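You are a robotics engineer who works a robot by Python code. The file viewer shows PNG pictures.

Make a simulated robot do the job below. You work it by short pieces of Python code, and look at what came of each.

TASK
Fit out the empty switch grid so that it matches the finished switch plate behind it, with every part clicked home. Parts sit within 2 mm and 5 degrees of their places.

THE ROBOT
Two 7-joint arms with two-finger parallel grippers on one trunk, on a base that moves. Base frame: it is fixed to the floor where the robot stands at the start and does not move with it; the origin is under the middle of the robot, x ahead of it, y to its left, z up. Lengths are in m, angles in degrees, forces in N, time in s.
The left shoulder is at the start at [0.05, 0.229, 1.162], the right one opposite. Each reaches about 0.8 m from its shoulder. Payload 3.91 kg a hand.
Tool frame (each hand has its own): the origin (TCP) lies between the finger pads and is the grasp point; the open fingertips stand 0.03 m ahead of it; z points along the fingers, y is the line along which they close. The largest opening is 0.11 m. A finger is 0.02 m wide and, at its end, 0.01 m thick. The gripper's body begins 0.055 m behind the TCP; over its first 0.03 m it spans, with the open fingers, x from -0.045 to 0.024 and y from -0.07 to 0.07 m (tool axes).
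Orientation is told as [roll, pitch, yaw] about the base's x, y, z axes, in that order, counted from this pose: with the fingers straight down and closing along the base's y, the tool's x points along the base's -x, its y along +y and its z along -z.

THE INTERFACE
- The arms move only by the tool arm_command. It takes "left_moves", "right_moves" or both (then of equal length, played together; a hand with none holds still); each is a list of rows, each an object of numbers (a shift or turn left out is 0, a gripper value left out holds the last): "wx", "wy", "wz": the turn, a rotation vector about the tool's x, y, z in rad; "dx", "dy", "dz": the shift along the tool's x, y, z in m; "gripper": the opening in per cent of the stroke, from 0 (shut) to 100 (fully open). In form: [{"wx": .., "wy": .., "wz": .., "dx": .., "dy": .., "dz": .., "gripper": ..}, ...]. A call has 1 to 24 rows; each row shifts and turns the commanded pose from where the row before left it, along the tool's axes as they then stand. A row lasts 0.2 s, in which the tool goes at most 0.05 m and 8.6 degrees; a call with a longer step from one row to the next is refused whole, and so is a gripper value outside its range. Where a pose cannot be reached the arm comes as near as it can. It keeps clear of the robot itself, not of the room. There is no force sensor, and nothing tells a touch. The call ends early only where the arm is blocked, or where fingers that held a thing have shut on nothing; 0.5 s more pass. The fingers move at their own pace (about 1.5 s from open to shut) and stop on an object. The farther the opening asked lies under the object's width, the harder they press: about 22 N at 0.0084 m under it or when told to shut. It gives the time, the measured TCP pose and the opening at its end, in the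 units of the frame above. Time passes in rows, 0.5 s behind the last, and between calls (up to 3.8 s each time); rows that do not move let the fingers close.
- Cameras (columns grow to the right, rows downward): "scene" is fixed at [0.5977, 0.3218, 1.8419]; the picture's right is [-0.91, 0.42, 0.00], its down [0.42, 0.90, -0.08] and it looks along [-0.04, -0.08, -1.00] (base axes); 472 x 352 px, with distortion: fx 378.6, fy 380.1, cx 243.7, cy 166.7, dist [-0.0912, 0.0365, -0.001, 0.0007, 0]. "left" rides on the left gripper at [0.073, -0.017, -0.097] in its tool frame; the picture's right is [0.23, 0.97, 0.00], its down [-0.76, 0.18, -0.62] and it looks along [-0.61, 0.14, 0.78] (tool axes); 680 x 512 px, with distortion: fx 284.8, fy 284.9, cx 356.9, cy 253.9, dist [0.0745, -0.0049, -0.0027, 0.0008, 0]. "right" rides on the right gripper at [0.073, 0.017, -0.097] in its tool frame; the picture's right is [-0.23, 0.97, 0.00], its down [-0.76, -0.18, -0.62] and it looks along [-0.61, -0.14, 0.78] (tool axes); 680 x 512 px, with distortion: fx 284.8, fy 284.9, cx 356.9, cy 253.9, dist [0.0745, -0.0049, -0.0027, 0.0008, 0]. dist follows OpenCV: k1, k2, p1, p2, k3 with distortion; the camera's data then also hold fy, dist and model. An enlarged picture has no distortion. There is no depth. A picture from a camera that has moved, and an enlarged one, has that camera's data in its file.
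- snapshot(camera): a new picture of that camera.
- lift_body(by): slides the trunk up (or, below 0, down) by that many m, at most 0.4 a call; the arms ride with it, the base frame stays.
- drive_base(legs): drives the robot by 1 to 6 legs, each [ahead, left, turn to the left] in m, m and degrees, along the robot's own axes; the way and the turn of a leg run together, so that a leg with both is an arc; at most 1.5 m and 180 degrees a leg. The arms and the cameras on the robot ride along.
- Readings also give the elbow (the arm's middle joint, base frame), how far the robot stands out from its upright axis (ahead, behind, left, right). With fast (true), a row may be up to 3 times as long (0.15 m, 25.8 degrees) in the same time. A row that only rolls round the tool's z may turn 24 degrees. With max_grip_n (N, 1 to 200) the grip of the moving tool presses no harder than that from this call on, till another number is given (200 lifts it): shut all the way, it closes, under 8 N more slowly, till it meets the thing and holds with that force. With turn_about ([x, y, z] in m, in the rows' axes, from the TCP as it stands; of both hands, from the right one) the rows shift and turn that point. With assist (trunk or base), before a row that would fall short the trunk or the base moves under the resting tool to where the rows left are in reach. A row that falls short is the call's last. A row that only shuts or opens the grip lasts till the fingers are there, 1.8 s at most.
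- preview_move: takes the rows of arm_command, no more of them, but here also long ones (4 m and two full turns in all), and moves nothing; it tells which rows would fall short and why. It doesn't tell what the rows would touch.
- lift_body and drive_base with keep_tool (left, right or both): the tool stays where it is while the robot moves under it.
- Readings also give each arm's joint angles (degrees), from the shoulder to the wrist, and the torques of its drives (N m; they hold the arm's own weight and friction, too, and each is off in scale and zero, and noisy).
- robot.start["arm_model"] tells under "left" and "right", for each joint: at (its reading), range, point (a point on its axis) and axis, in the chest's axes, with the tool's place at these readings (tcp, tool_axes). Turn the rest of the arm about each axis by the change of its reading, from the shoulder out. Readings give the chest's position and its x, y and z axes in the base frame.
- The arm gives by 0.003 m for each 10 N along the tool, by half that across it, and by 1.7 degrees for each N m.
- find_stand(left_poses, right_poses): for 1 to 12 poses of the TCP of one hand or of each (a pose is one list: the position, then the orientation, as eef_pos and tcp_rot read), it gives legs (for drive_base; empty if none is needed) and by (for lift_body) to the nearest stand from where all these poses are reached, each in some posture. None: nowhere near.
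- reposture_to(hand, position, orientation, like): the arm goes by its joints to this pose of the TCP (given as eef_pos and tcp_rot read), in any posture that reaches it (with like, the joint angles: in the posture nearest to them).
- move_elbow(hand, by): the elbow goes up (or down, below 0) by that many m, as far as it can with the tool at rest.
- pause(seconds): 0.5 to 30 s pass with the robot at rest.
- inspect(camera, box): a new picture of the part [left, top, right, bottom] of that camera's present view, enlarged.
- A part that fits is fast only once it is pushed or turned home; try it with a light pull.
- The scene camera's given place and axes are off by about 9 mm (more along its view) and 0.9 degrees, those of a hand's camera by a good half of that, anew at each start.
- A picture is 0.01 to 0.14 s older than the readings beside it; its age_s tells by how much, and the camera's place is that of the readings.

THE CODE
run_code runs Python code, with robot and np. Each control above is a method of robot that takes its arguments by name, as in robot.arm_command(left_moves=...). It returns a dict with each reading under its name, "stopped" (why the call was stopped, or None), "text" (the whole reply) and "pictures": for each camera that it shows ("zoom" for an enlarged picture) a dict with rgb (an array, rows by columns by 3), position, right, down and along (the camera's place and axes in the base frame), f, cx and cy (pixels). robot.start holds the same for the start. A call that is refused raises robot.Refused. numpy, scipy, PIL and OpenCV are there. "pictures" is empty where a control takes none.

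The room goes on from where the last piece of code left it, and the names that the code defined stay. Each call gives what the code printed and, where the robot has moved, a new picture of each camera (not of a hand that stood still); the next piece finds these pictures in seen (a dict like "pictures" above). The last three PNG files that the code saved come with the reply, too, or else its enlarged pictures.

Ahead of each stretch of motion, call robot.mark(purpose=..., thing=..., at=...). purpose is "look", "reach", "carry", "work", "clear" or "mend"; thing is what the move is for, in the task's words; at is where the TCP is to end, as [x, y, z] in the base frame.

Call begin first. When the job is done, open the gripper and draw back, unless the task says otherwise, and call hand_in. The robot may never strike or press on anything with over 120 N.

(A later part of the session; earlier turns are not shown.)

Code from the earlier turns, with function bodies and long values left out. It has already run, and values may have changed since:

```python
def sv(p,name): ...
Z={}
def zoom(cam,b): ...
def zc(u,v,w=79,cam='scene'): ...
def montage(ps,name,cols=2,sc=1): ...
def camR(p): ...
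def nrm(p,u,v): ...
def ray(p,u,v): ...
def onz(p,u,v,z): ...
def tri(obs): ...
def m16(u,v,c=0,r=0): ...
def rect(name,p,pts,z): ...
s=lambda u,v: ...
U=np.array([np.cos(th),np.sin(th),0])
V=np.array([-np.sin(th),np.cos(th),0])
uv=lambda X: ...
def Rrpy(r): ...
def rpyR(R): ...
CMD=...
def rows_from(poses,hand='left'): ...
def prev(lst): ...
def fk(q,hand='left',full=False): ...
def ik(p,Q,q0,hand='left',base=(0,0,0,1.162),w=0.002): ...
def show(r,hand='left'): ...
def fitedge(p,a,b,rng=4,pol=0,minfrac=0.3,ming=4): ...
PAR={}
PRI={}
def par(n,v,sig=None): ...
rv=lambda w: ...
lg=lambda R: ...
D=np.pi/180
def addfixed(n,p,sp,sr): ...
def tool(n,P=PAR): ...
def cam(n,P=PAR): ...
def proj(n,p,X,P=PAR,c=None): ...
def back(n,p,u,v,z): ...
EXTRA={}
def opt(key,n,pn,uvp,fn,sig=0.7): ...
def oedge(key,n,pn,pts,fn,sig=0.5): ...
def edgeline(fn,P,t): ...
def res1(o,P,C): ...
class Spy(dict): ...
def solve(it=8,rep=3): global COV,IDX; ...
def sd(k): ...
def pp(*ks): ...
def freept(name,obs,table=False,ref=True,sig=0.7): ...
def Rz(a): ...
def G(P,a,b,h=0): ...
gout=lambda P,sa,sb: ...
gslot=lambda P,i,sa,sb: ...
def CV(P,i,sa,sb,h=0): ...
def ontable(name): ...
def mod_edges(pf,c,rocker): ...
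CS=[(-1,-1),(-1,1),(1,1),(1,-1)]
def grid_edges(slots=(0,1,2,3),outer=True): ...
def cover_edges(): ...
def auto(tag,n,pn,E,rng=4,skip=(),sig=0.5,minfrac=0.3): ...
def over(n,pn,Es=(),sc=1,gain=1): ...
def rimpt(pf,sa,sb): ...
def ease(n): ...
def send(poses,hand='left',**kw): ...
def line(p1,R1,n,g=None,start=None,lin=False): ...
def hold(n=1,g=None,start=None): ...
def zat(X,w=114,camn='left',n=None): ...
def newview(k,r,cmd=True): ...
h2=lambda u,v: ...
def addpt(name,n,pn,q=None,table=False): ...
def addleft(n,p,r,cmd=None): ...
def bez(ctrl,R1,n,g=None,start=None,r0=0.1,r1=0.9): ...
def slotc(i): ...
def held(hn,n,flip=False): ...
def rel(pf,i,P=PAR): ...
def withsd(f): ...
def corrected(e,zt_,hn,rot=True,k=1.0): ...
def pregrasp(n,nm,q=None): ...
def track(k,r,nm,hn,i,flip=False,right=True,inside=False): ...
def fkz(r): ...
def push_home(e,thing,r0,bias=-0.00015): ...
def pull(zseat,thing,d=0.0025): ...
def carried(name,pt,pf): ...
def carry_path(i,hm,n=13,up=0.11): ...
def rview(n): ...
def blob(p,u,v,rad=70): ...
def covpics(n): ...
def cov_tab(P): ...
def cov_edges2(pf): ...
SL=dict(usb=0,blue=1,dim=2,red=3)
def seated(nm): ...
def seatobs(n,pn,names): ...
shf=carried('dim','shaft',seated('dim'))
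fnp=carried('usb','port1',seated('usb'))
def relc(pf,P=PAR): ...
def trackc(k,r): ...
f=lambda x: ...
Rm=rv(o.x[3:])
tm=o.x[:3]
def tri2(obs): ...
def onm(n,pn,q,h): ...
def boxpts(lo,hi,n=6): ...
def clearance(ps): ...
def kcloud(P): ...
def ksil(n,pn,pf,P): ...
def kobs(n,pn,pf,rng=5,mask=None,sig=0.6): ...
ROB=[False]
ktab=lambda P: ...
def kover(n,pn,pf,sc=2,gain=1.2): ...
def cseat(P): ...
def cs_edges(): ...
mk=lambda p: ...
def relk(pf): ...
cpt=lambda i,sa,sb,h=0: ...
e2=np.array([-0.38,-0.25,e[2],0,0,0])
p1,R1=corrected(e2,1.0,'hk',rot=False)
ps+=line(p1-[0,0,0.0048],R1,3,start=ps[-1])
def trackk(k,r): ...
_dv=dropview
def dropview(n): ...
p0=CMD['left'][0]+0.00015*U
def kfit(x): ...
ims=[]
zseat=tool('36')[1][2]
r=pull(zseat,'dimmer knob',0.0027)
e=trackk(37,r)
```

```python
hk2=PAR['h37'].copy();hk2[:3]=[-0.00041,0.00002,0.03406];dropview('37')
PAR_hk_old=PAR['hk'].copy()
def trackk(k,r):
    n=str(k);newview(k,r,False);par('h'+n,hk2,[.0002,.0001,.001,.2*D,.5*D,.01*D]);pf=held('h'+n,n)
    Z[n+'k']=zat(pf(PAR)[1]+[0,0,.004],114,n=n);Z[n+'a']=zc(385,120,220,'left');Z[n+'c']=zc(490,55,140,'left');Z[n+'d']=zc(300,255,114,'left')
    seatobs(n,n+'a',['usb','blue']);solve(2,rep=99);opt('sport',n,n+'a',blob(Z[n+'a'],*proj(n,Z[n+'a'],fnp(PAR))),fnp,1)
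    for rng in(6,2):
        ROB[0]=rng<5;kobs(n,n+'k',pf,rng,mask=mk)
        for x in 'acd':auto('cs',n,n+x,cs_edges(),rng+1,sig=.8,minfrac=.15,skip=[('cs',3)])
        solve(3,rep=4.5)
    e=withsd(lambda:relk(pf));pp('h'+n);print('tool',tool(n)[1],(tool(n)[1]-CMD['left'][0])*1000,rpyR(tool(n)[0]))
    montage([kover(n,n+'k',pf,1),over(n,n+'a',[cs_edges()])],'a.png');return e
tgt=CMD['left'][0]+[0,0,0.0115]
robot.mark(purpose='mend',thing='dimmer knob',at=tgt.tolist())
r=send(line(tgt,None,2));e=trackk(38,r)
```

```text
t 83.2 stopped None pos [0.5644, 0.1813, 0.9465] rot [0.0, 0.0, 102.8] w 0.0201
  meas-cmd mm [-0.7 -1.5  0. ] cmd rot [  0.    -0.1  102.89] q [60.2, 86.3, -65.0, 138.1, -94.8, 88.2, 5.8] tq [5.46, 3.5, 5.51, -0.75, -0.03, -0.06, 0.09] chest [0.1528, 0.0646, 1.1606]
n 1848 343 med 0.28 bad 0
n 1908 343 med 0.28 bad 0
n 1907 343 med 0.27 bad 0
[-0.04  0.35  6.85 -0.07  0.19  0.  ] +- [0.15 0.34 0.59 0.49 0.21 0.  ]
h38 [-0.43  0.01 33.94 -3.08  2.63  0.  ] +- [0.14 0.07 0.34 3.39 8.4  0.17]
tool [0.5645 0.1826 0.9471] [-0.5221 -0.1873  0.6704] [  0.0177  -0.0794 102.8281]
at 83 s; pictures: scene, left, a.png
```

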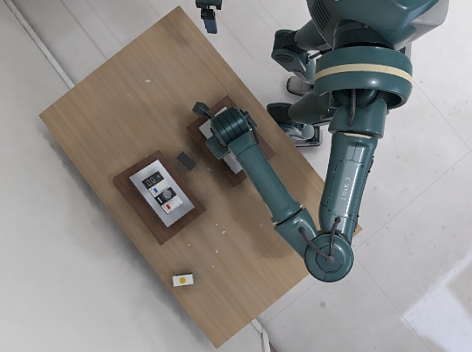

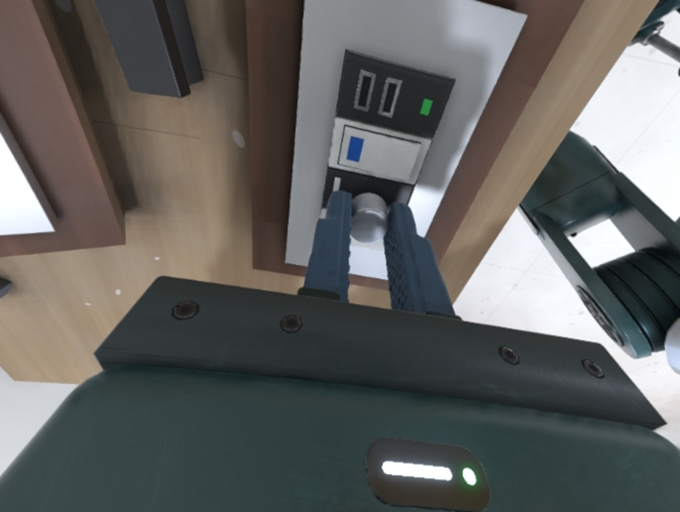

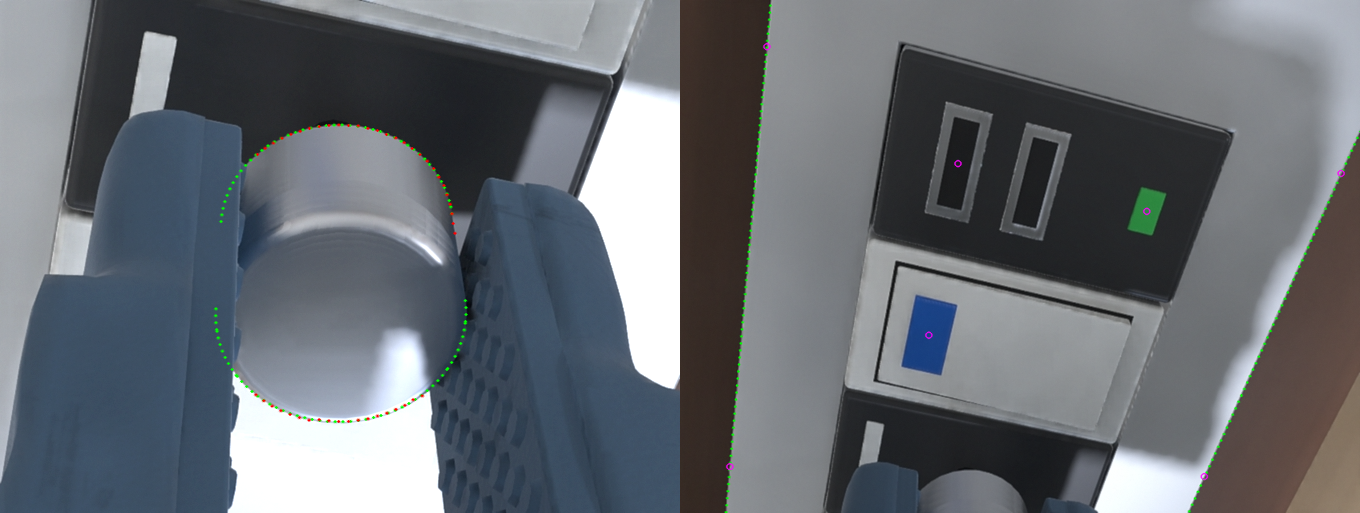

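```python
dropview('38')
p0=CMD['left'][0]-0.0001*V
robot.mark(purpose='mend',thing='dimmer knob',at=[p0[0],p0[1],0.932])
r=send(line([p0[0],p0[1],0.9368],None,3,lin=True));lag=fk(r['left_joint angles'])[0][2]+1.1598-0.9368;print(lag)
assert lag<0.002
r=send(line([p0[0],p0[1],0.9300],None,2,lin=True));e=trackk(39,r)
```

```text
t 84.1 stopped None pos [0.5643, 0.1835, 0.9379] rot [0.1, 0.0, 102.9] w 0.0201
  meas-cmd mm [-0.8  0.8  1.1] cmd rot [  0.    -0.1  102.89] q [58.9, 86.1, -65.9, 137.9, -96.4, 86.9, 5.9] tq [4.42, 4.04, 5.04, -0.32, -0.11, -0.23, 0.09] chest [0.153, 0.0646, 1.1606]
0.0009442757574791294
t 84.7 stopped None pos [0.5638, 0.1828, 0.9322] rot [-0.1, 0.2, 102.8] w 0.0201
  meas-cmd mm [-1.3  0.1  2.2] cmd rot [  0.    -0.1  102.89] q [58.1, 86.1, -66.5, 137.9, -97.7, 85.8, 6.0] tq [3.16, 4.51, 4.24, 0.09, 0.11, -0.09, 0.1] chest [0.1529, 0.0645, 1.1607]
n 1848 343 med 0.27 bad 0
n 1909 343 med 0.28 bad 0
n 1898 343 med 0.27 bad 0
[-0.1   0.25 -8.19 -0.2   0.04  0.  ] +- [0.15 0.34 0.59 0.49 0.21 0.  ]
h39 [-0.46  0.02 34.01 -3.03  1.62  0.  ] +- [0.15 0.07 0.35 3.39 8.43 0.17]
tool [0.5644 0.1825 0.9322] [-0.6762 -0.1438  2.1919] [ -0.1318   0.1037 102.8344]
at 85 s; pictures: scene, left, a.png
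```

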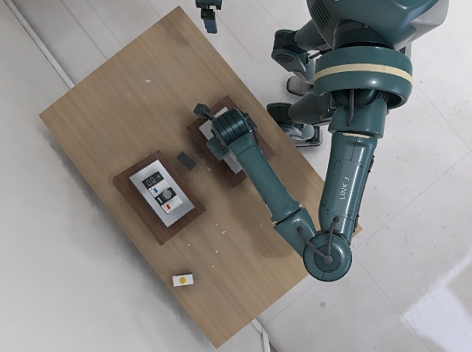

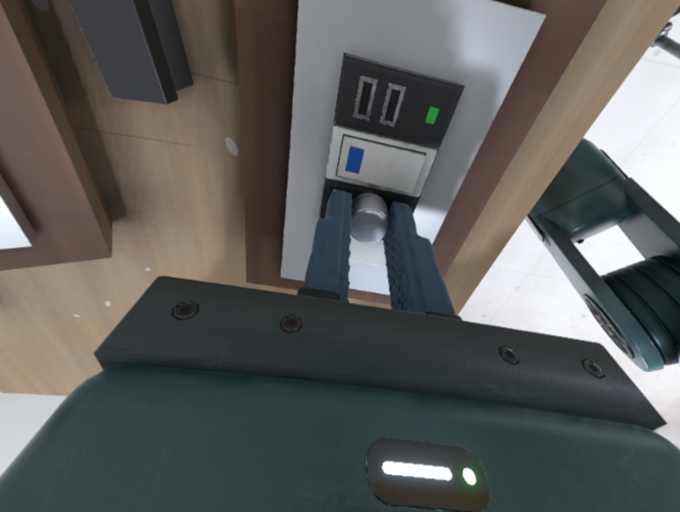

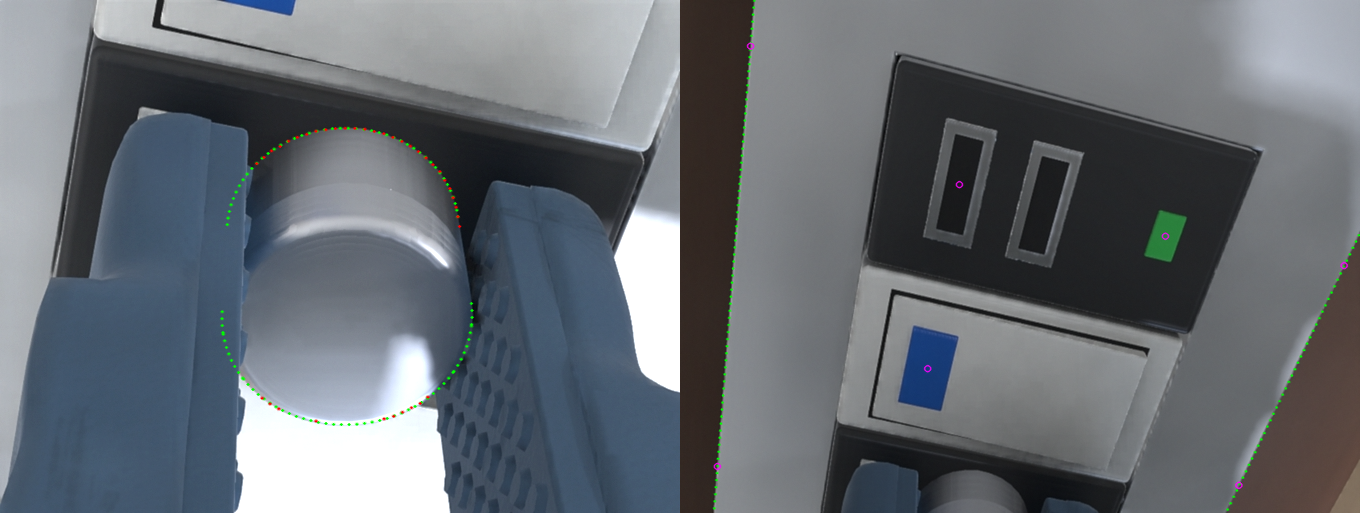

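```python
K39=held('h39','39')(PAR)[1].copy();dropview('39')
p0=CMD['left'][0].copy();up=np.array([p0[0],p0[1],0.9475])
robot.mark(purpose='mend',thing='dimmer knob',at=up.tolist())
ps=hold(1,25);ps+=line(up,None,2,start=ps[-1]);r=send(ps)
def seatk(k,r,cov=True):
    n=str(k);newview(k,r,False);par('h'+n,[0,0.0001,-0.0082],[.0003,.00015,.003])
    pf=lambda P:(np.eye(3),shf(P)+Rz(P['grid'][3])@P['h'+n])
    Z[n+'k']=zat(pf(PAR)[1]+[0,0,.004],114,n=n);Z[n+'a']=zc(385,120,220,'left');Z[n+'c']=zc(490,55,140,'left');Z[n+'d']=zc(300,255,114,'left')
    seatobs(n,n+'a',['usb','blue']);solve(2,rep=99);opt('sport',n,n+'a',blob(Z[n+'a'],*proj(n,Z[n+'a'],fnp(PAR))),fnp,1)
    for rng in(6,2):
        c_=proj(n,Z[n+'k'],pf(PAR)[1])
        ROB[0]=rng<5;kobs(n,n+'k',pf,rng,mask=lambda p:p[:,1]<c_[1]-45)
        if cov:
            for x in 'acd':auto('cs',n,n+x,cs_edges(),rng+1,sig=.8,minfrac=.15,skip=[('cs',3)])
        solve(3,rep=4.5)
    pp('h'+n);print('tool',tool(n)[1],(tool(n)[1]-CMD['left'][0])*1000,rpyR(tool(n)[0]))
    return kover(n,n+'k',pf,1)
i1=seatk(40,r);dropview('40')
robot.mark(purpose='work',thing='dimmer knob',at=[p0[0],p0[1],0.944])
ps=hold(1,0);ps+=line([p0[0],p0[1],0.9335],None,5,start=ps[-1],lin=True);r=send(ps)
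i2=seatk(41,r);montage([i1,i2],'a.png')
```

```text
t 86.0 stopped None pos [0.5632, 0.1823, 0.9475] rot [-0.1, 0.3, 102.8] w 0.027
  meas-cmd mm [-1.9 -0.4  0. ] cmd rot [  0.    -0.1  102.89] q [59.8, 86.3, -64.6, 138.5, -94.9, 88.1, 6.2] tq [5.31, 3.71, 5.36, -0.49, 0.03, -0.09, 0.03] chest [0.1528, 0.0646, 1.1606]
n 1845 340 med 0.28 bad 0
n 1884 340 med 0.28 bad 0
n 1883 340 med 0.27 bad 0
h40 [-0.05  0.1  -7.86] +- [0.13 0.15 0.51]
tool [0.5631 0.182  0.9473] [-1.9878 -0.6092 -0.1838] [ -0.106    0.1562 102.8478]
t 87.9 stopped None pos [0.5641, 0.1833, 0.9444] rot [-0.4, 0.1, 102.9] w 0.0
  meas-cmd mm [-1.   0.6 10.9] cmd rot [  0.    -0.1  102.89] q [59.1, 86.2, -64.7, 138.1, -95.7, 87.7, 6.0] tq [-2.25, 1.22, -0.85, -1.9, -0.69, -1.14, 0.08] chest [0.1513, 0.0653, 1.1603]
blob moved 252 339 245.60607039070067 336.7930255085567 3097
n 1845 340 med 0.28 bad 0
n 1884 340 med 0.28 bad 0
n 1883 340 med 0.27 bad 0
h41 [-0.05  0.1  -8.15] +- [0.13 0.15 0.5 ]
tool [0.5637 0.1827 0.9449] [-1.3737  0.087  11.4253] [ -0.4038   0.0366 102.8807]
at 88 s; pictures: scene, left, a.png
```

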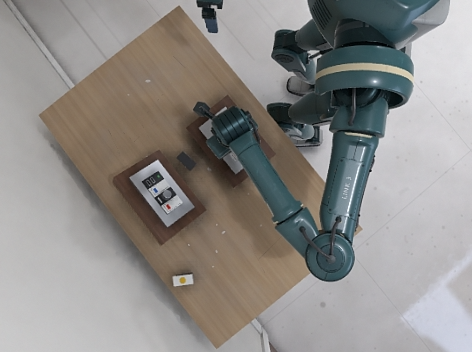

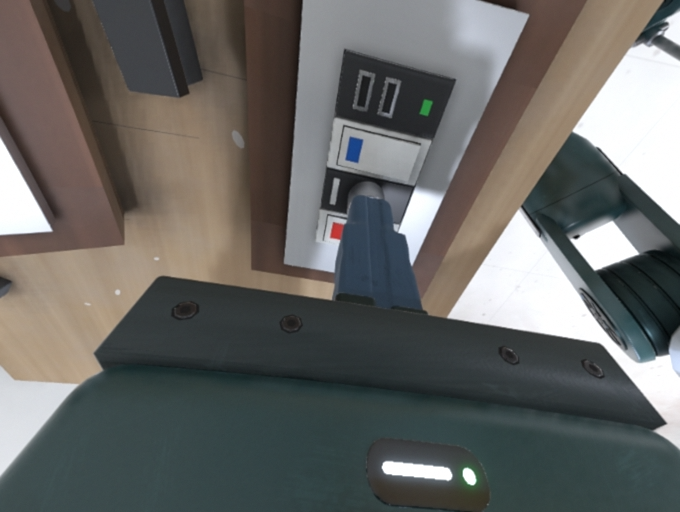

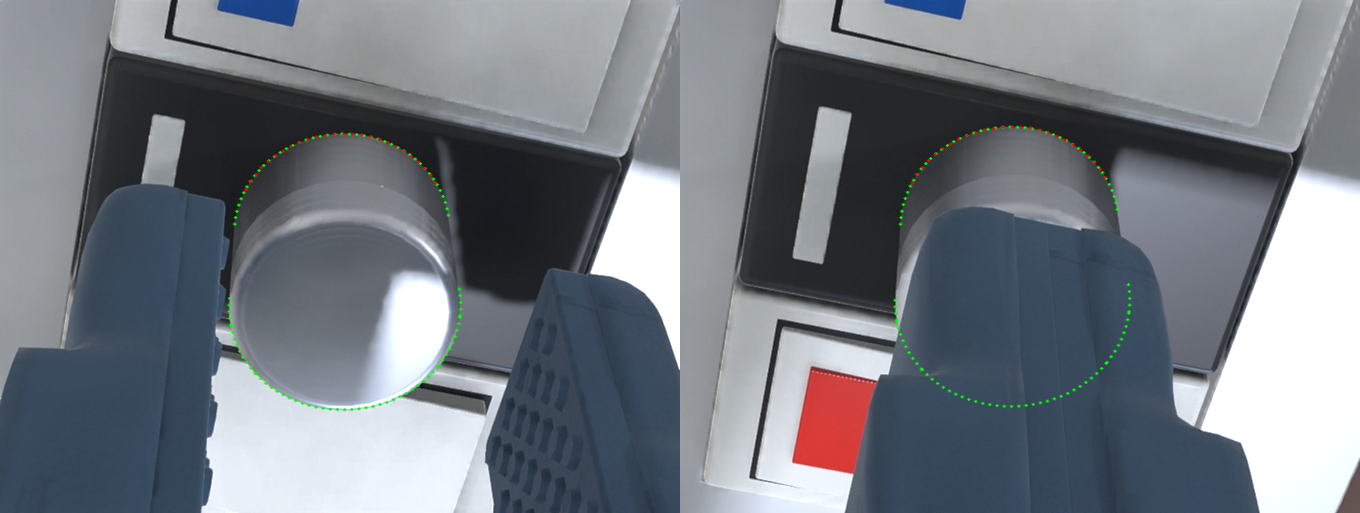

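```python
dropview('41')
p0=CMD['left'][0]+[0.0003,0,0];tgt=np.array([p0[0],p0[1],0.9335])
robot.mark(purpose='reach',thing='dimmer knob',at=tgt.tolist())
ps=line([p0[0],p0[1],0.9475],None,2);ps+=hold(1,26,start=ps[-1]);ps+=line(tgt,None,2,start=ps[-1]);r=send(ps)
i1=seatk(42,r);R,t=tool('42');print('knob in tool',1000*R.T@(shf(PAR)+[0,0,-0.008]-t));montage([i1],'a.png',1)
```

```text
t 89.7 stopped None pos [0.5645, 0.183, 0.9318] rot [0.0, 0.1, 102.9] w 0.029
  meas-cmd mm [-0.9  0.3 -1.7] cmd rot [  0.    -0.1  102.89] q [57.6, 85.8, -65.6, 137.8, -97.4, 86.4, 6.0] tq [4.76, 4.34, 5.26, -0.25, -0.1, -0.17, 0.08] chest [0.1524, 0.0656, 1.159]
n 1845 340 med 0.28 bad 0
n 1883 340 med 0.27 bad 0
n 1883 340 med 0.27 bad 0
h42 [-0.04  0.1  -8.08] +- [0.13 0.15 0.45]
tool [0.5649 0.1823 0.9334] [-0.5176 -0.3246 -0.0789] [ -0.0586  -0.0496 102.8795]
knob in tool [-0.4184  0.2712 35.0758]
at 90 s; pictures: scene, left, a.png
```

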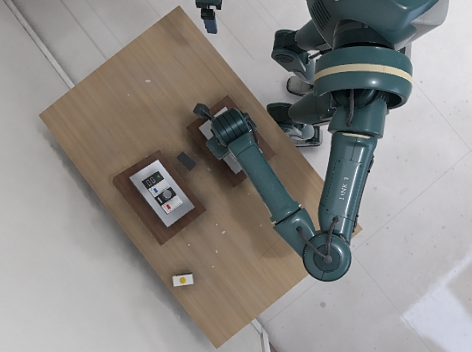

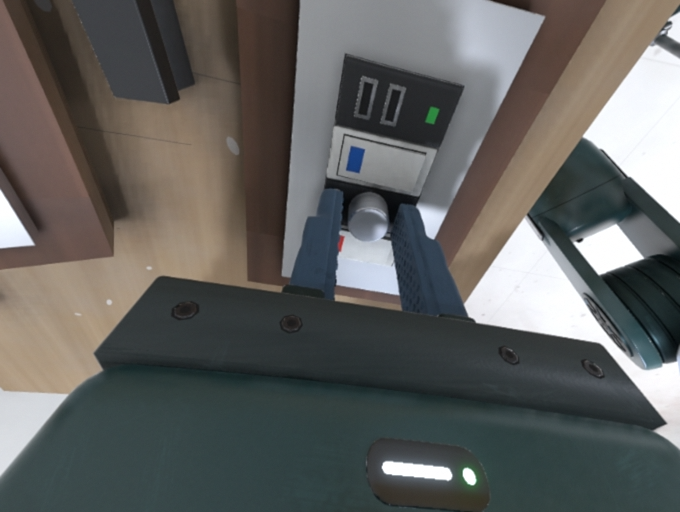

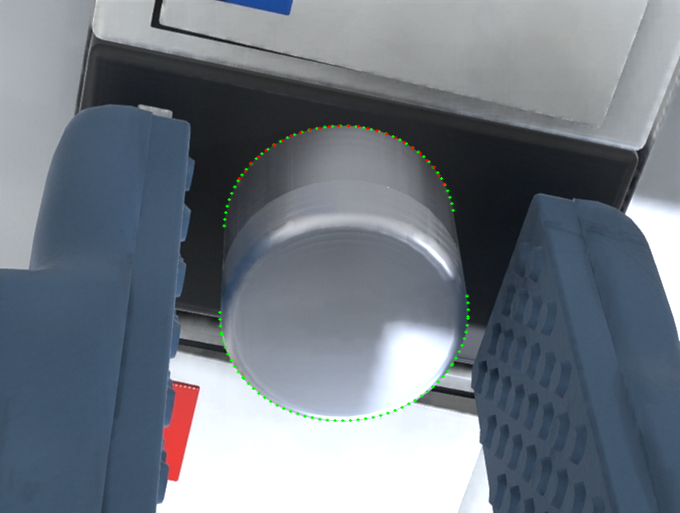

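```python
dropview('42')
p0=CMD['left'][0].copy()
robot.mark(purpose='work',thing='dimmer knob',at=(p0+[0,0,0.0013]).tolist())
r=send(hold(1,0),max_grip_n=6);assert r['left_gripper_width']<0.0225
r=send(line(p0+[0,0,0.0013],None,2));i1=seatk(43,r);montage([i1],'a.png',1)
```

```text
t 90.9 stopped None pos [0.5643, 0.1829, 0.932] rot [0.0, 0.1, 102.9] w 0.0203
  meas-cmd mm [-1.1  0.2 -1.5] cmd rot [  0.    -0.1  102.89] q [57.6, 85.8, -65.6, 137.8, -97.3, 86.4, 6.1] tq [5.08, 4.58, 5.47, -0.2, -0.17, -0.15, 0.1] chest [0.1524, 0.0656, 1.159]
t 91.9 stopped None pos [0.5643, 0.183, 0.9338] rot [0.1, 0.1, 102.9] w 0.0208
  meas-cmd mm [-1.1  0.3 -1. ] cmd rot [  0.    -0.1  102.89] q [57.7, 85.8, -65.5, 137.8, -97.2, 86.5, 6.1] tq [6.74, 5.17, 6.96, 0.35, -0.12, -0.03, 0.05] chest [0.1527, 0.0657, 1.1589]
n 1845 340 med 0.27 bad 0
n 1882 340 med 0.28 bad 0
n 1883 340 med 0.27 bad 0
h43 [-0.02  0.09 -7.9 ] +- [0.13 0.15 0.45]
tool [0.5646 0.1823 0.9341] [-0.7414 -0.3933 -0.7295] [  0.0424  -0.061  102.867 ]
at 92 s; pictures: scene, left, a.png
```

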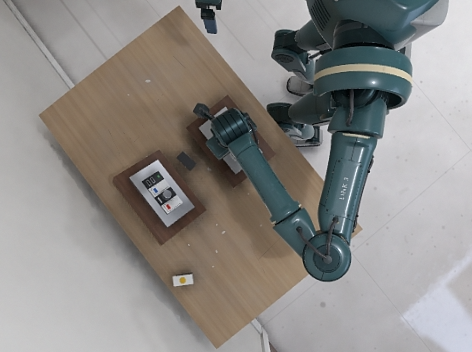

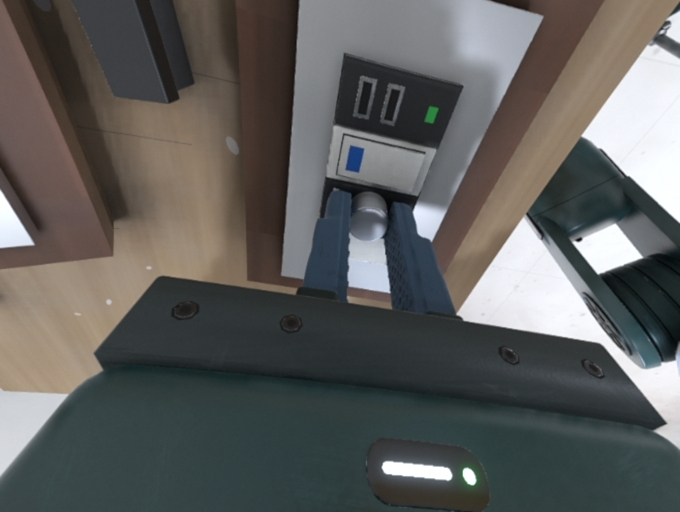

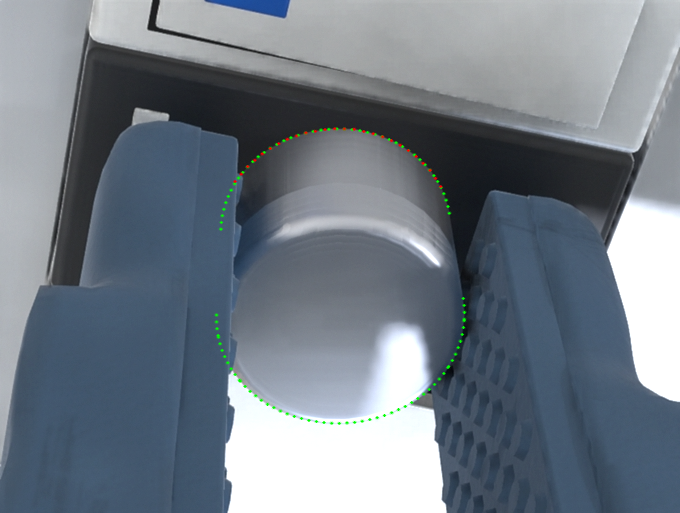

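```python
dropview('43')
c=PAR['grid'][:3]+[0.0005,0.0002,0]
robot.mark(purpose='clear',thing='dimmer knob',at=CMD['left'][0].tolist())
r=send(hold(1,55))
robot.mark(purpose='work',thing='cover plate',at=[c[0],c[1],0.923])
Rg=Rrpy([0,0,90+PAR['grid'][3]/D])
ps=line([c[0],c[1],0.928],Rg,2);ps+=line([c[0],c[1],0.911],Rg,5,start=ps[-1],lin=True)
r=send(ps,max_grip_n=200)
def covfit(k,r,z0):
    n=str(k);newview(k,r,False);par('h'+n,[-0.0001,0.0001,z0,0,0,0],[.0004,.0004,.003]+[2*D]*3)
    def cs(P):Q=Rz(P['grid'][3]);return Q@rv(P['h'+n][3:]),P['grid'][:3]+Q@P['h'+n][:3]
    pt=lambda P,s:cs(P)[1]+cs(P)[0]@np.array([s[0]*P['cdim'][0],s[1]*P['cdim'][1],0])
    E={('cs',k):(lambda P,k=k:(pt(P,CS[k]),pt(P,CS[(k+1)%4]))) for k in range(4)}
    pns=covpics(n);Z[n+'R']=zc(590,60,150,'right')
    return n,E,pns
n,E,pns=covfit(44,r,0.008)
seatobs(n,n+'a',['usb']);seatobs(n,n+'b',['blue','red']);solve(2,rep=99);seatobs(n,n+'b',['dim']);opt('sport',n,n+'a',blob(Z[n+'a'],*proj(n,Z[n+'a'],fnp(PAR))),fnp,1);solve(3,rep=5)
print('tool',tool(n)[1],(tool(n)[1]-CMD['left'][0])*1000)
montage([over(n,pn,[E],gain=1.2) for pn in pns[:2]]+[Z['34R'],Z[n+'R']],'a.png')
```

```text
t 93.2 stopped None pos [0.5644, 0.1831, 0.9342] rot [0.1, 0.1, 102.9] w 0.0608
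  meas-cmd mm [-1.   0.4 -0.6] cmd rot [  0.    -0.1  102.89] q [57.8, 85.9, -65.4, 137.8, -97.0, 86.6, 6.0] tq [4.76, 4.12, 5.5, -0.3, -0.12, -0.19, 0.06] chest [0.1524, 0.0656, 1.159]
t 94.9 stopped None pos [0.567, 0.1711, 0.9239] rot [0.0, 0.2, 102.9] w 0.0604
  meas-cmd mm [-0.8  0.5 12.9] cmd rot [  0.     0.   102.89] q [64.2, 82.9, -73.9, 136.1, -98.9, 85.5, 7.4] tq [-3.23, 1.62, -2.01, -2.16, -0.73, -0.94, 0.0] chest [0.1507, 0.0655, 1.1587]
n 1850 343 med 0.28 bad 0
n 1854 343 med 0.28 bad 0
tool [0.567  0.1704 0.9246] [-0.7246 -0.2066 13.5686]
at 95 s; pictures: scene, left, a.png
```

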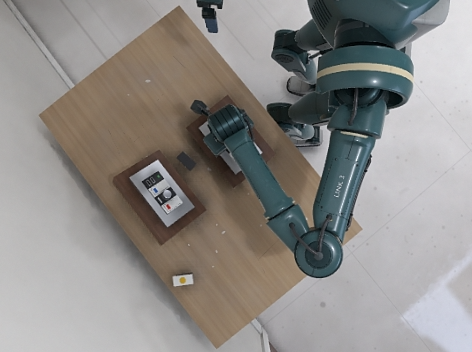

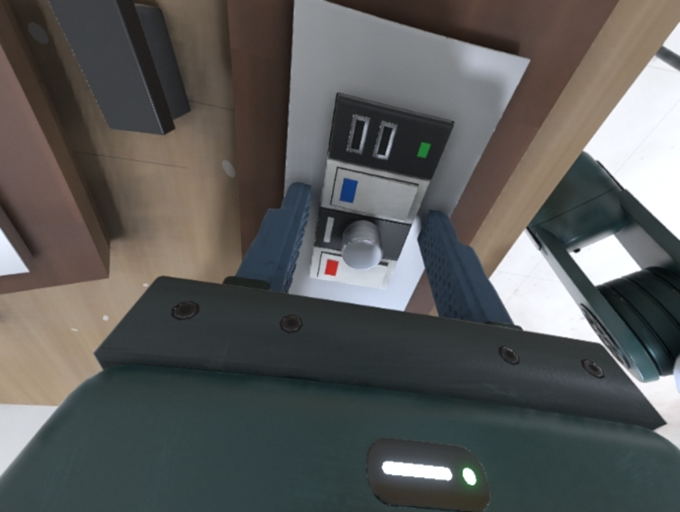

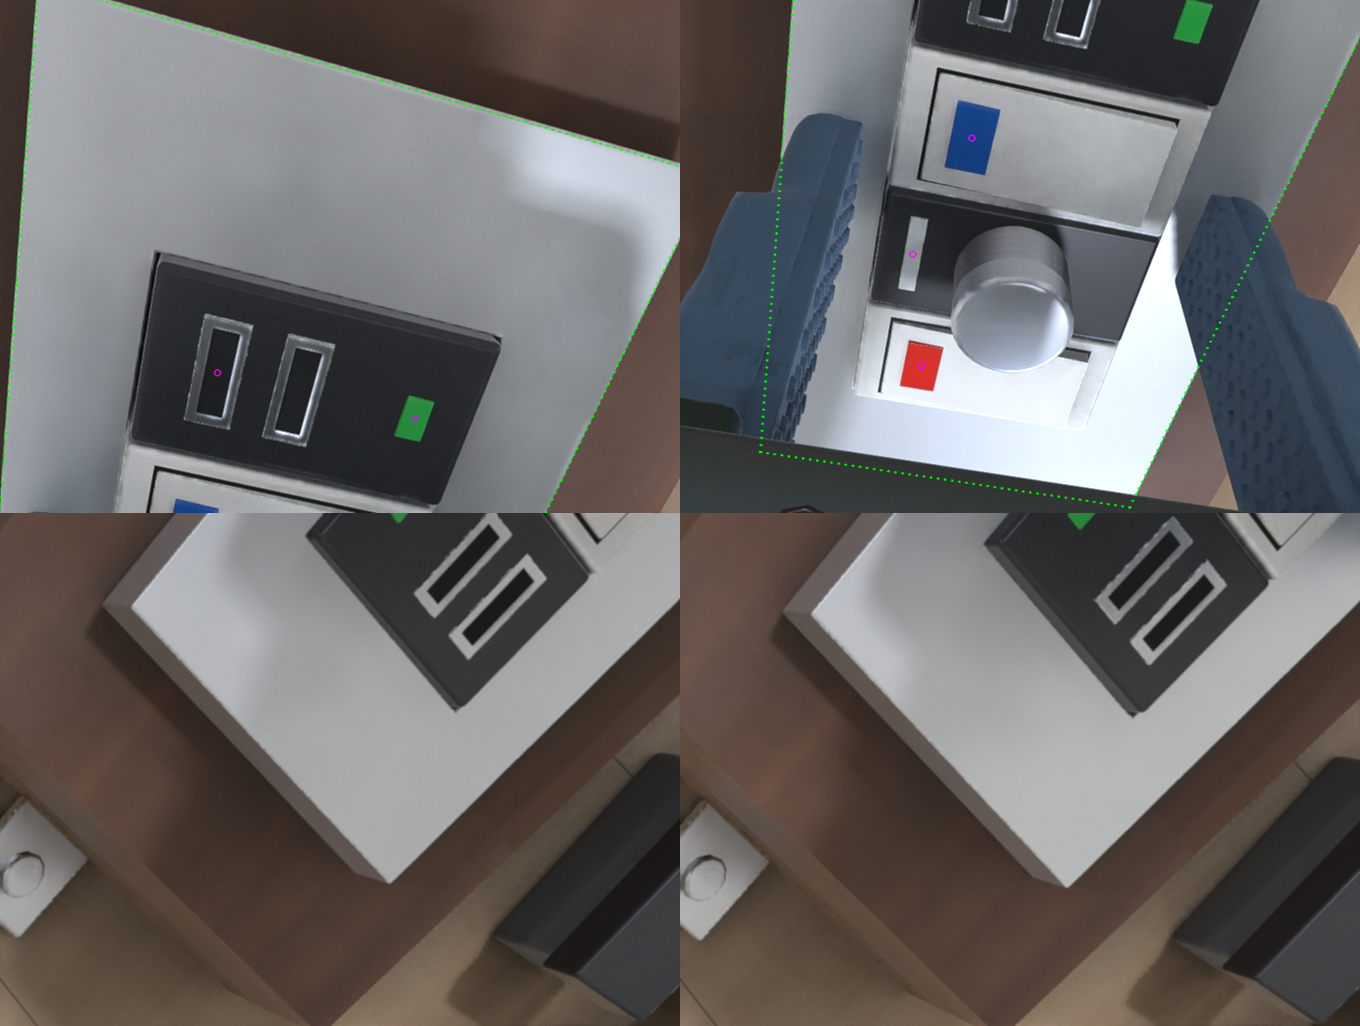

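```python
def covedges(n):
    def cs(P):Q=Rz(P['grid'][3]);return Q@rv(P['h'+n][3:]),P['grid'][:3]+Q@P['h'+n][:3]
    pt=lambda P,i,s:cs(P)[1]+cs(P)[0]@np.array([s[0]*P['cdim'][2*i],s[1]*P['cdim'][2*i+1],0])
    E={('cs',k):(lambda P,k=k:(pt(P,0,CS[k]),pt(P,0,CS[(k+1)%4]))) for k in range(4)}
    E[('cw',3)]=lambda P:(pt(P,1,CS[3]),pt(P,1,CS[0]));return E
def covrefit(n,z0):
    if 'v'+n not in PAR:par('v'+n,np.zeros(6),[.0005]*3+[.08*D]*3)
    par('h'+n,[-0.0001,0.0001,z0,0,0,0],[.0004,.0004,.003]+[.15*D]*3);E=covedges(n)
    seatobs(n,n+'a',['usb']);seatobs(n,n+'b',['blue','red']);solve(2,rep=99);seatobs(n,n+'b',['dim']);opt('sport',n,n+'a',blob(Z[n+'a'],*proj(n,Z[n+'a'],fnp(PAR))),fnp,1)
    for rng in(7,3):
        for x in 'abcd':auto('cs',n,n+x,E,rng,sig=.8,minfrac=.15,skip=[('cs',1),('cs',3)])
        solve(3,rep=4.5)
    pp('h'+n);print(n,'tool',tool(n)[1]);return E
ims=[]
for n,z0 in[('30',0.009),('31',0.009),('44',0.0085)]:
    E=covrefit(n,z0);ims.append(over(n,n+'a',[E]));dropview(n)
montage(ims,'a.png')
Z['44R2']=zc(615,50,128,'right')
montage([np.asarray(Z[k]['rgb'])[150:270,290:410] for k in('30R','31R','32R','44R2')],'b.png',4,3)
```

```text
blob moved 296 170 292.1909090909091 166.71363636363637 3300
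n 1872 355 med 0.28 bad 0
n 1894 355 med 0.27 bad 0
n 1894 355 med 0.27 bad 0
h30 [-0.04 -0.02  8.26  0.16 -0.08 -0.46] +- [0.1  0.15 0.3  1.98 2.54 1.3 ]
30 tool [0.567  0.1717 0.9121]
n 1872 355 med 0.28 bad 0
n 1894 355 med 0.27 bad 0
n 1894 355 med 0.27 bad 0
h31 [-0.03 -0.04  8.28 -0.01 -0.17 -0.31] +- [0.1  0.15 0.3  1.98 2.54 1.3 ]
31 tool [0.5669 0.1716 0.9121]
n 1854 343 med 0.28 bad 0
n 1872 343 med 0.27 bad 0
n 1872 343 med 0.28 bad 0
h44 [-0.   -0.17  8.31 -0.48 -0.19 -0.34] +- [0.11 0.16 0.33 2.1  2.56 1.37]
44 tool [0.567  0.1704 0.9245]
at 95 s; pictures: a.png, b.png
```

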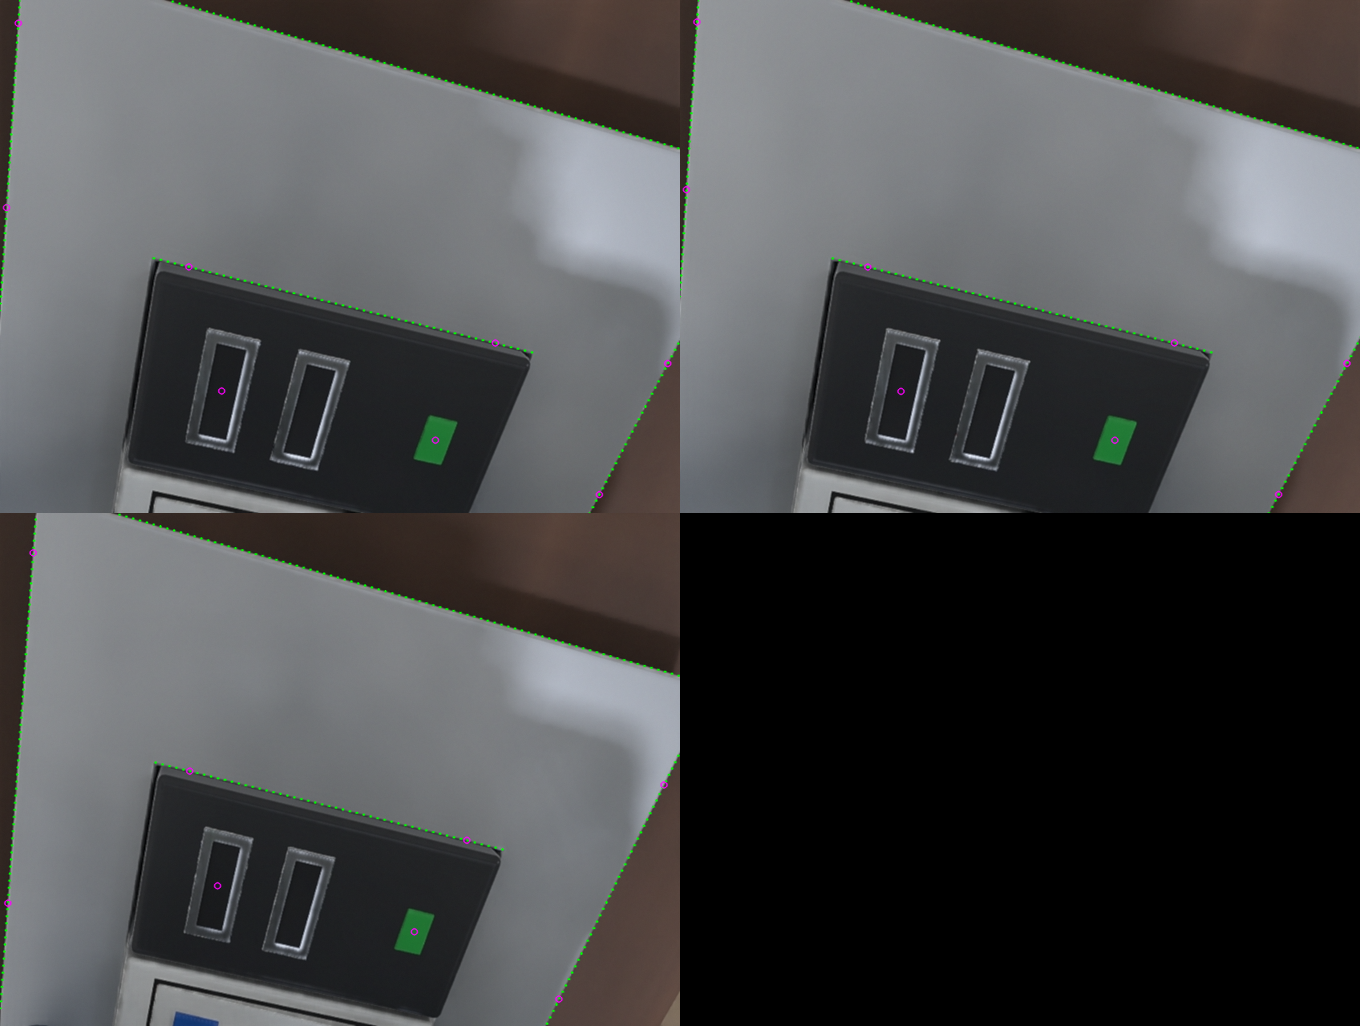

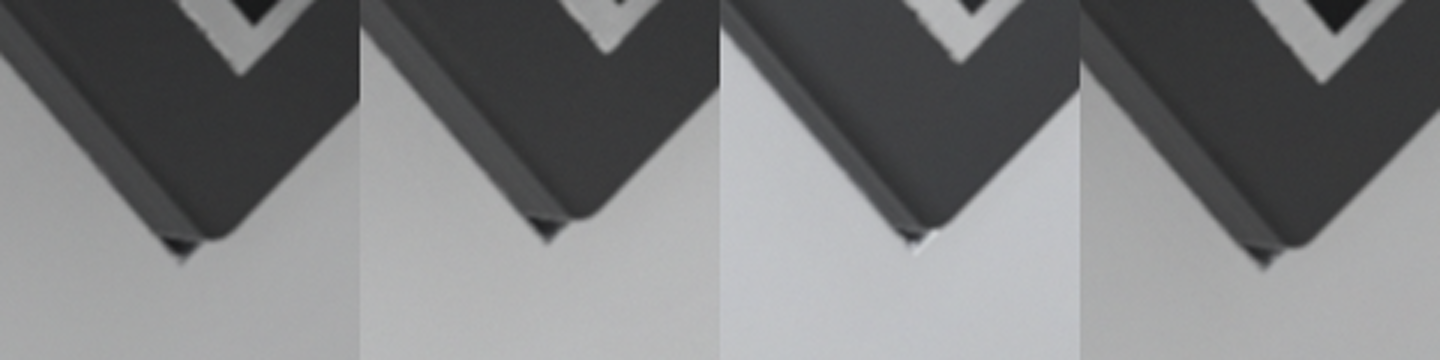

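```python
E=covrefit('44',0.0083)
for nm in SL:PRI['s'+nm][1][2]=0.003
seatobs('S','32S',SL)
for n,pn in[('R32','32R')]:pass
par('k44',[0,0.0001,-0.008],[.0003,.00015,.003]);pfk=lambda P:(np.eye(3),shf(P)+Rz(P['grid'][3])@P['k44'])
Z['44k']=zat(pfk(PAR)[1]+[0,0,.006],114,n='44')
for rng in(5,2):ROB[0]=rng<5;kobs('44','44k',pfk,rng);solve(4,rep=4.5)
pp('k44','h44',*['s'+n for n in SL])
montage([kover('44','44k',pfk,1)],'a.png',1)
```

```text
n 1850 343 med 0.28 bad 0
n 1872 343 med 0.28 bad 0
n 1872 343 med 0.27 bad 0
h44 [-0.   -0.17  8.3  -0.5  -0.17 -0.34] +- [0.11 0.16 0.33 2.1  2.56 1.37]
44 tool [0.567  0.1704 0.9245]
n 1973 346 med 0.26 bad 0
n 1962 346 med 0.26 bad 0
k44 [-0.03  0.12 -8.22] +- [0.11 0.14 0.3 ]
h44 [ 0.   -0.2   8.25 -0.47 -0.17 -0.35] +- [0.11 0.15 0.34 2.1  2.56 1.37]
susb [-0.17 -0.22 -0.12  1.38] +- [0.11 0.15 0.38 3.17]
sblue [ 0.23 -0.01 -0.17  0.52] +- [0.09 0.13 0.37 2.79]
sdim [ 0.14  0.12 -0.17  1.45] +- [0.08 0.17 0.33 3.24]
sred [ 0.24  0.1  -0.25  1.48] +- [0.1  0.17 0.31 3.29]
at 95 s; pictures: a.png
```

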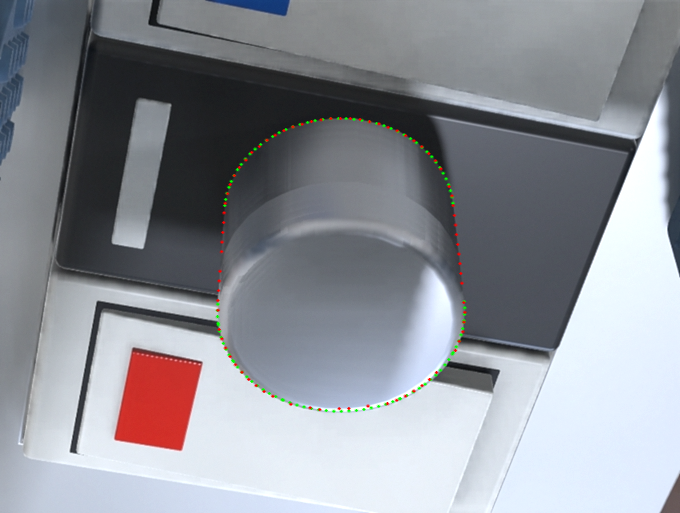

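```python
dropview('44');PAR.pop('k44');PRI.pop('k44')
for nm in SL:PRI['s'+nm][1][2]=0.00015
p0=CMD['left'][0]-[0.0002,0,0];tgt=np.array([p0[0],p0[1],0.915])
robot.mark(purpose='reach',thing='cover plate',at=tgt.tolist())
ps=line([p0[0],p0[1],0.9275],None,2);ps+=hold(1,88,start=ps[-1]);ps+=line(tgt,None,2,start=ps[-1]);r=send(ps)
covfit(45,r,0.0083);E=covrefit('45',0.0083);print((tool('45')[1]-CMD['left'][0])*1000,Rz(PAR['grid'][3]).T@(tool('45')[1]-PAR['grid'][:3])*1000)
montage([over('45','45a',[E]),over('45','45b',[E])],'a.png')
```

```text
t 96.6 stopped None pos [0.5667, 0.1713, 0.9154] rot [0.0, 0.1, 102.9] w 0.0966
  meas-cmd mm [-0.9  0.7  0.4] cmd rot [  0.     0.   102.89] q [62.9, 82.7, -74.5, 136.1, -100.6, 84.5, 7.8] tq [5.27, 3.58, 5.74, 0.1, -0.09, -0.18, 0.11] chest [0.1536, 0.0653, 1.1588]
n 1858 343 med 0.27 bad 0
n 1880 343 med 0.27 bad 0
n 1880 343 med 0.27 bad 0
h45 [-0.01 -0.18  8.44 -0.28 -0.18 -0.45] +- [0.1  0.15 0.3  2.   2.54 1.32]
45 tool [0.567  0.1709 0.9149]
[-0.581   0.2541 -0.0845] [-0.1512  0.5116 29.522 ]
at 97 s; pictures: scene, left, a.png
```

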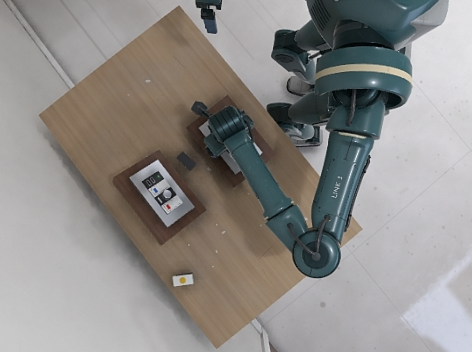

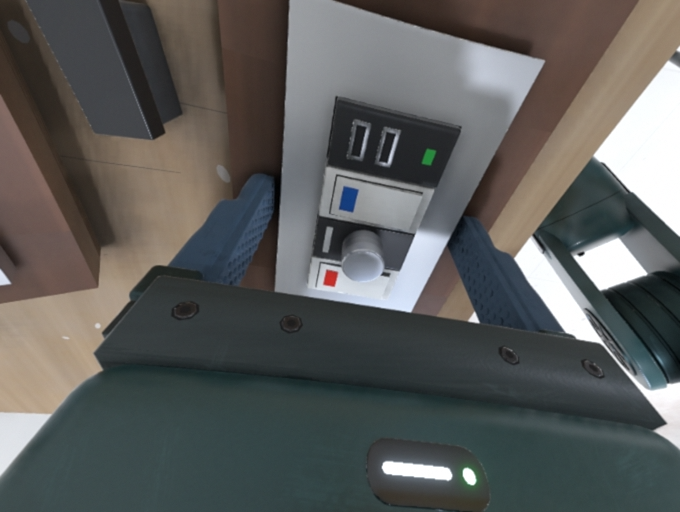

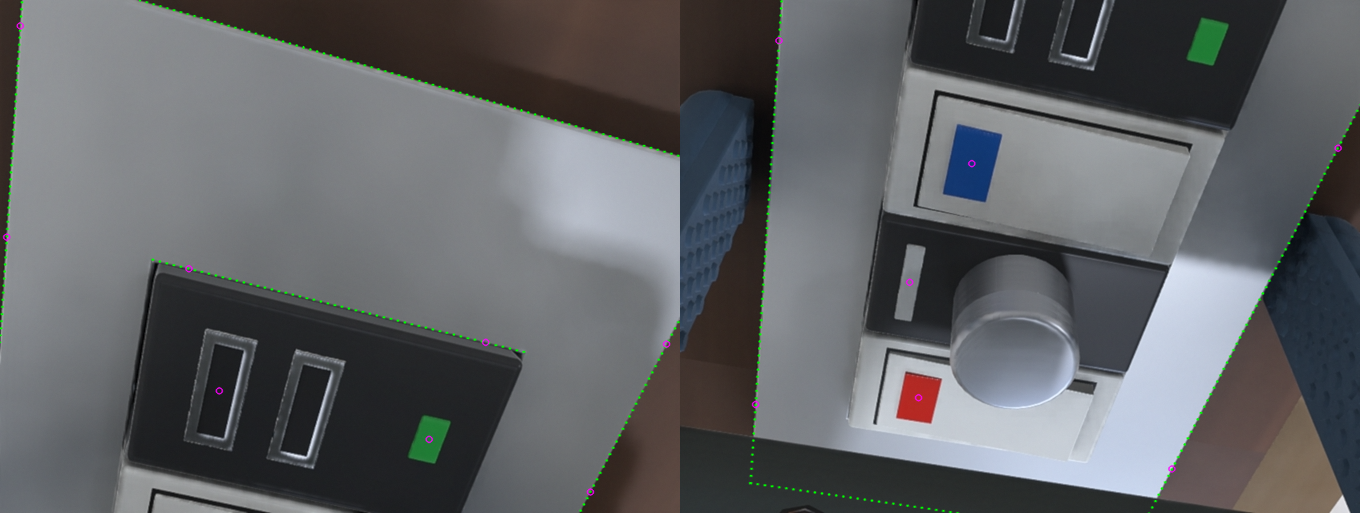

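```python
dropview('45')
p0=CMD['left'][0].copy()
robot.mark(purpose='work',thing='cover plate',at=(p0+[0,0,0.0018]).tolist())
r=send(hold(1,0),max_grip_n=6);assert r['left_gripper_width']<0.0895
r=send(line(p0+[0,0,0.0018],None,2))
covfit(46,r,0.0088);E=covrefit('46',0.0088);print((tool('46')[1]-CMD['left'][0])*1000)
montage([over('46','46a',[E]),over('46','46b',[E])],'a.png')
```

```text
t 97.8 stopped None pos [0.5668, 0.1713, 0.9157] rot [0.0, 0.1, 102.9] w 0.0876
  meas-cmd mm [-0.8  0.7  0.7] cmd rot [  0.     0.   102.89] q [62.9, 82.7, -74.5, 136.1, -100.5, 84.5, 7.8] tq [5.31, 3.76, 5.45, 0.04, -0.08, -0.15, 0.07] chest [0.1536, 0.0653, 1.1588]
t 98.3 stopped None pos [0.5668, 0.1713, 0.9157] rot [0.0, 0.1, 102.9] w 0.0876
  meas-cmd mm [-0.8  0.7 -1.1] cmd rot [  0.     0.   102.89] q [62.9, 82.7, -74.5, 136.2, -100.5, 84.5, 7.8] tq [6.48, 4.21, 6.51, 0.53, 0.05, 0.02, 0.1] chest [0.1537, 0.0653, 1.1587]
n 1858 343 med 0.27 bad 0
n 1880 343 med 0.27 bad 0
n 1880 343 med 0.27 bad 0
h46 [-0.02 -0.17  8.43 -0.21 -0.19 -0.49] +- [0.1  0.15 0.3  2.   2.54 1.32]
46 tool [0.567  0.1709 0.9152]
[-0.5576  0.2567 -1.6228]
at 98 s; pictures: scene, left, a.png
```

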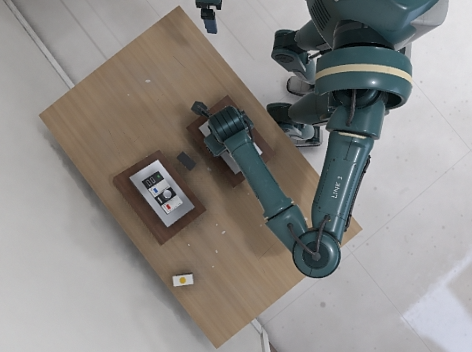

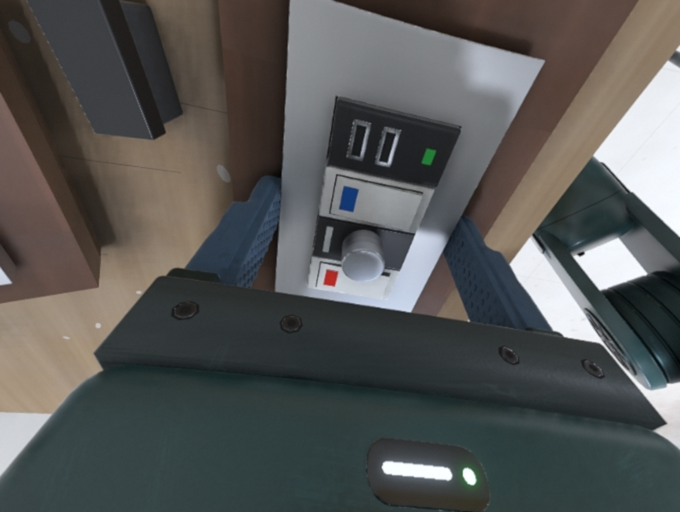

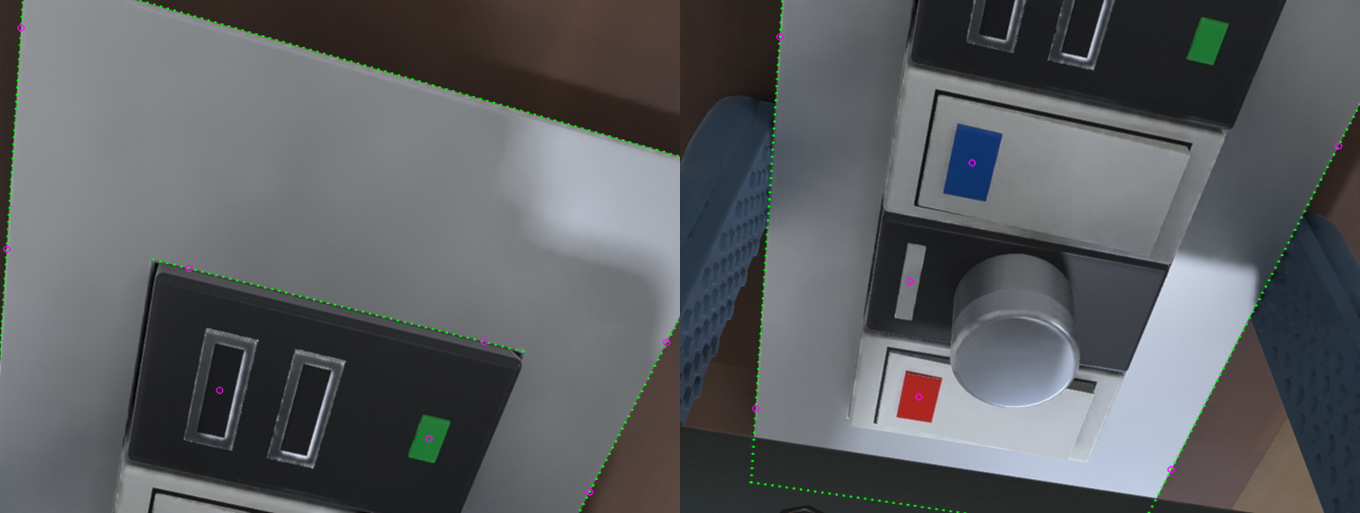

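```python
dropview('46')
p0=CMD['left'][0]-[0,0,0.0026]
robot.mark(purpose='clear',thing='cover plate',at=p0.tolist())
ps=line(p0,None,1);ps+=hold(1,100,start=ps[-1]);r=send(ps)
covfit(47,r,0.0088);E=covrefit('47',0.0088);print((tool('47')[1]-CMD['left'][0])*1000)
print(robot.preview_move(left_moves=rows_from(line([p0[0],p0[1],1.05],None,6)))['text'])
montage([over('47','47a',[E]),over('47','47b',[E])],'a.png')
```

```text
t 99.2 stopped None pos [0.5666, 0.1715, 0.9134] rot [0.0, 0.1, 102.9] w 0.1098
  meas-cmd mm [-1.   0.9 -0.8] cmd rot [  0.     0.   102.89] q [62.7, 82.7, -74.5, 136.1, -100.7, 84.4, 7.8] tq [5.39, 3.67, 5.42, 0.43, -0.08, -0.15, 0.12] chest [0.1535, 0.0653, 1.1588]
n 1858 343 med 0.27 bad 0
n 1880 343 med 0.27 bad 0
n 1880 343 med 0.27 bad 0
h47 [-0.02 -0.13  8.34 -0.27 -0.22  0.06] +- [0.1  0.15 0.3  1.99 2.54 1.32]
47 tool [0.567  0.1709 0.914 ]
[-0.5436  0.3157 -0.1845]
every row is in reach
at 99 s; pictures: scene, left, a.png
```

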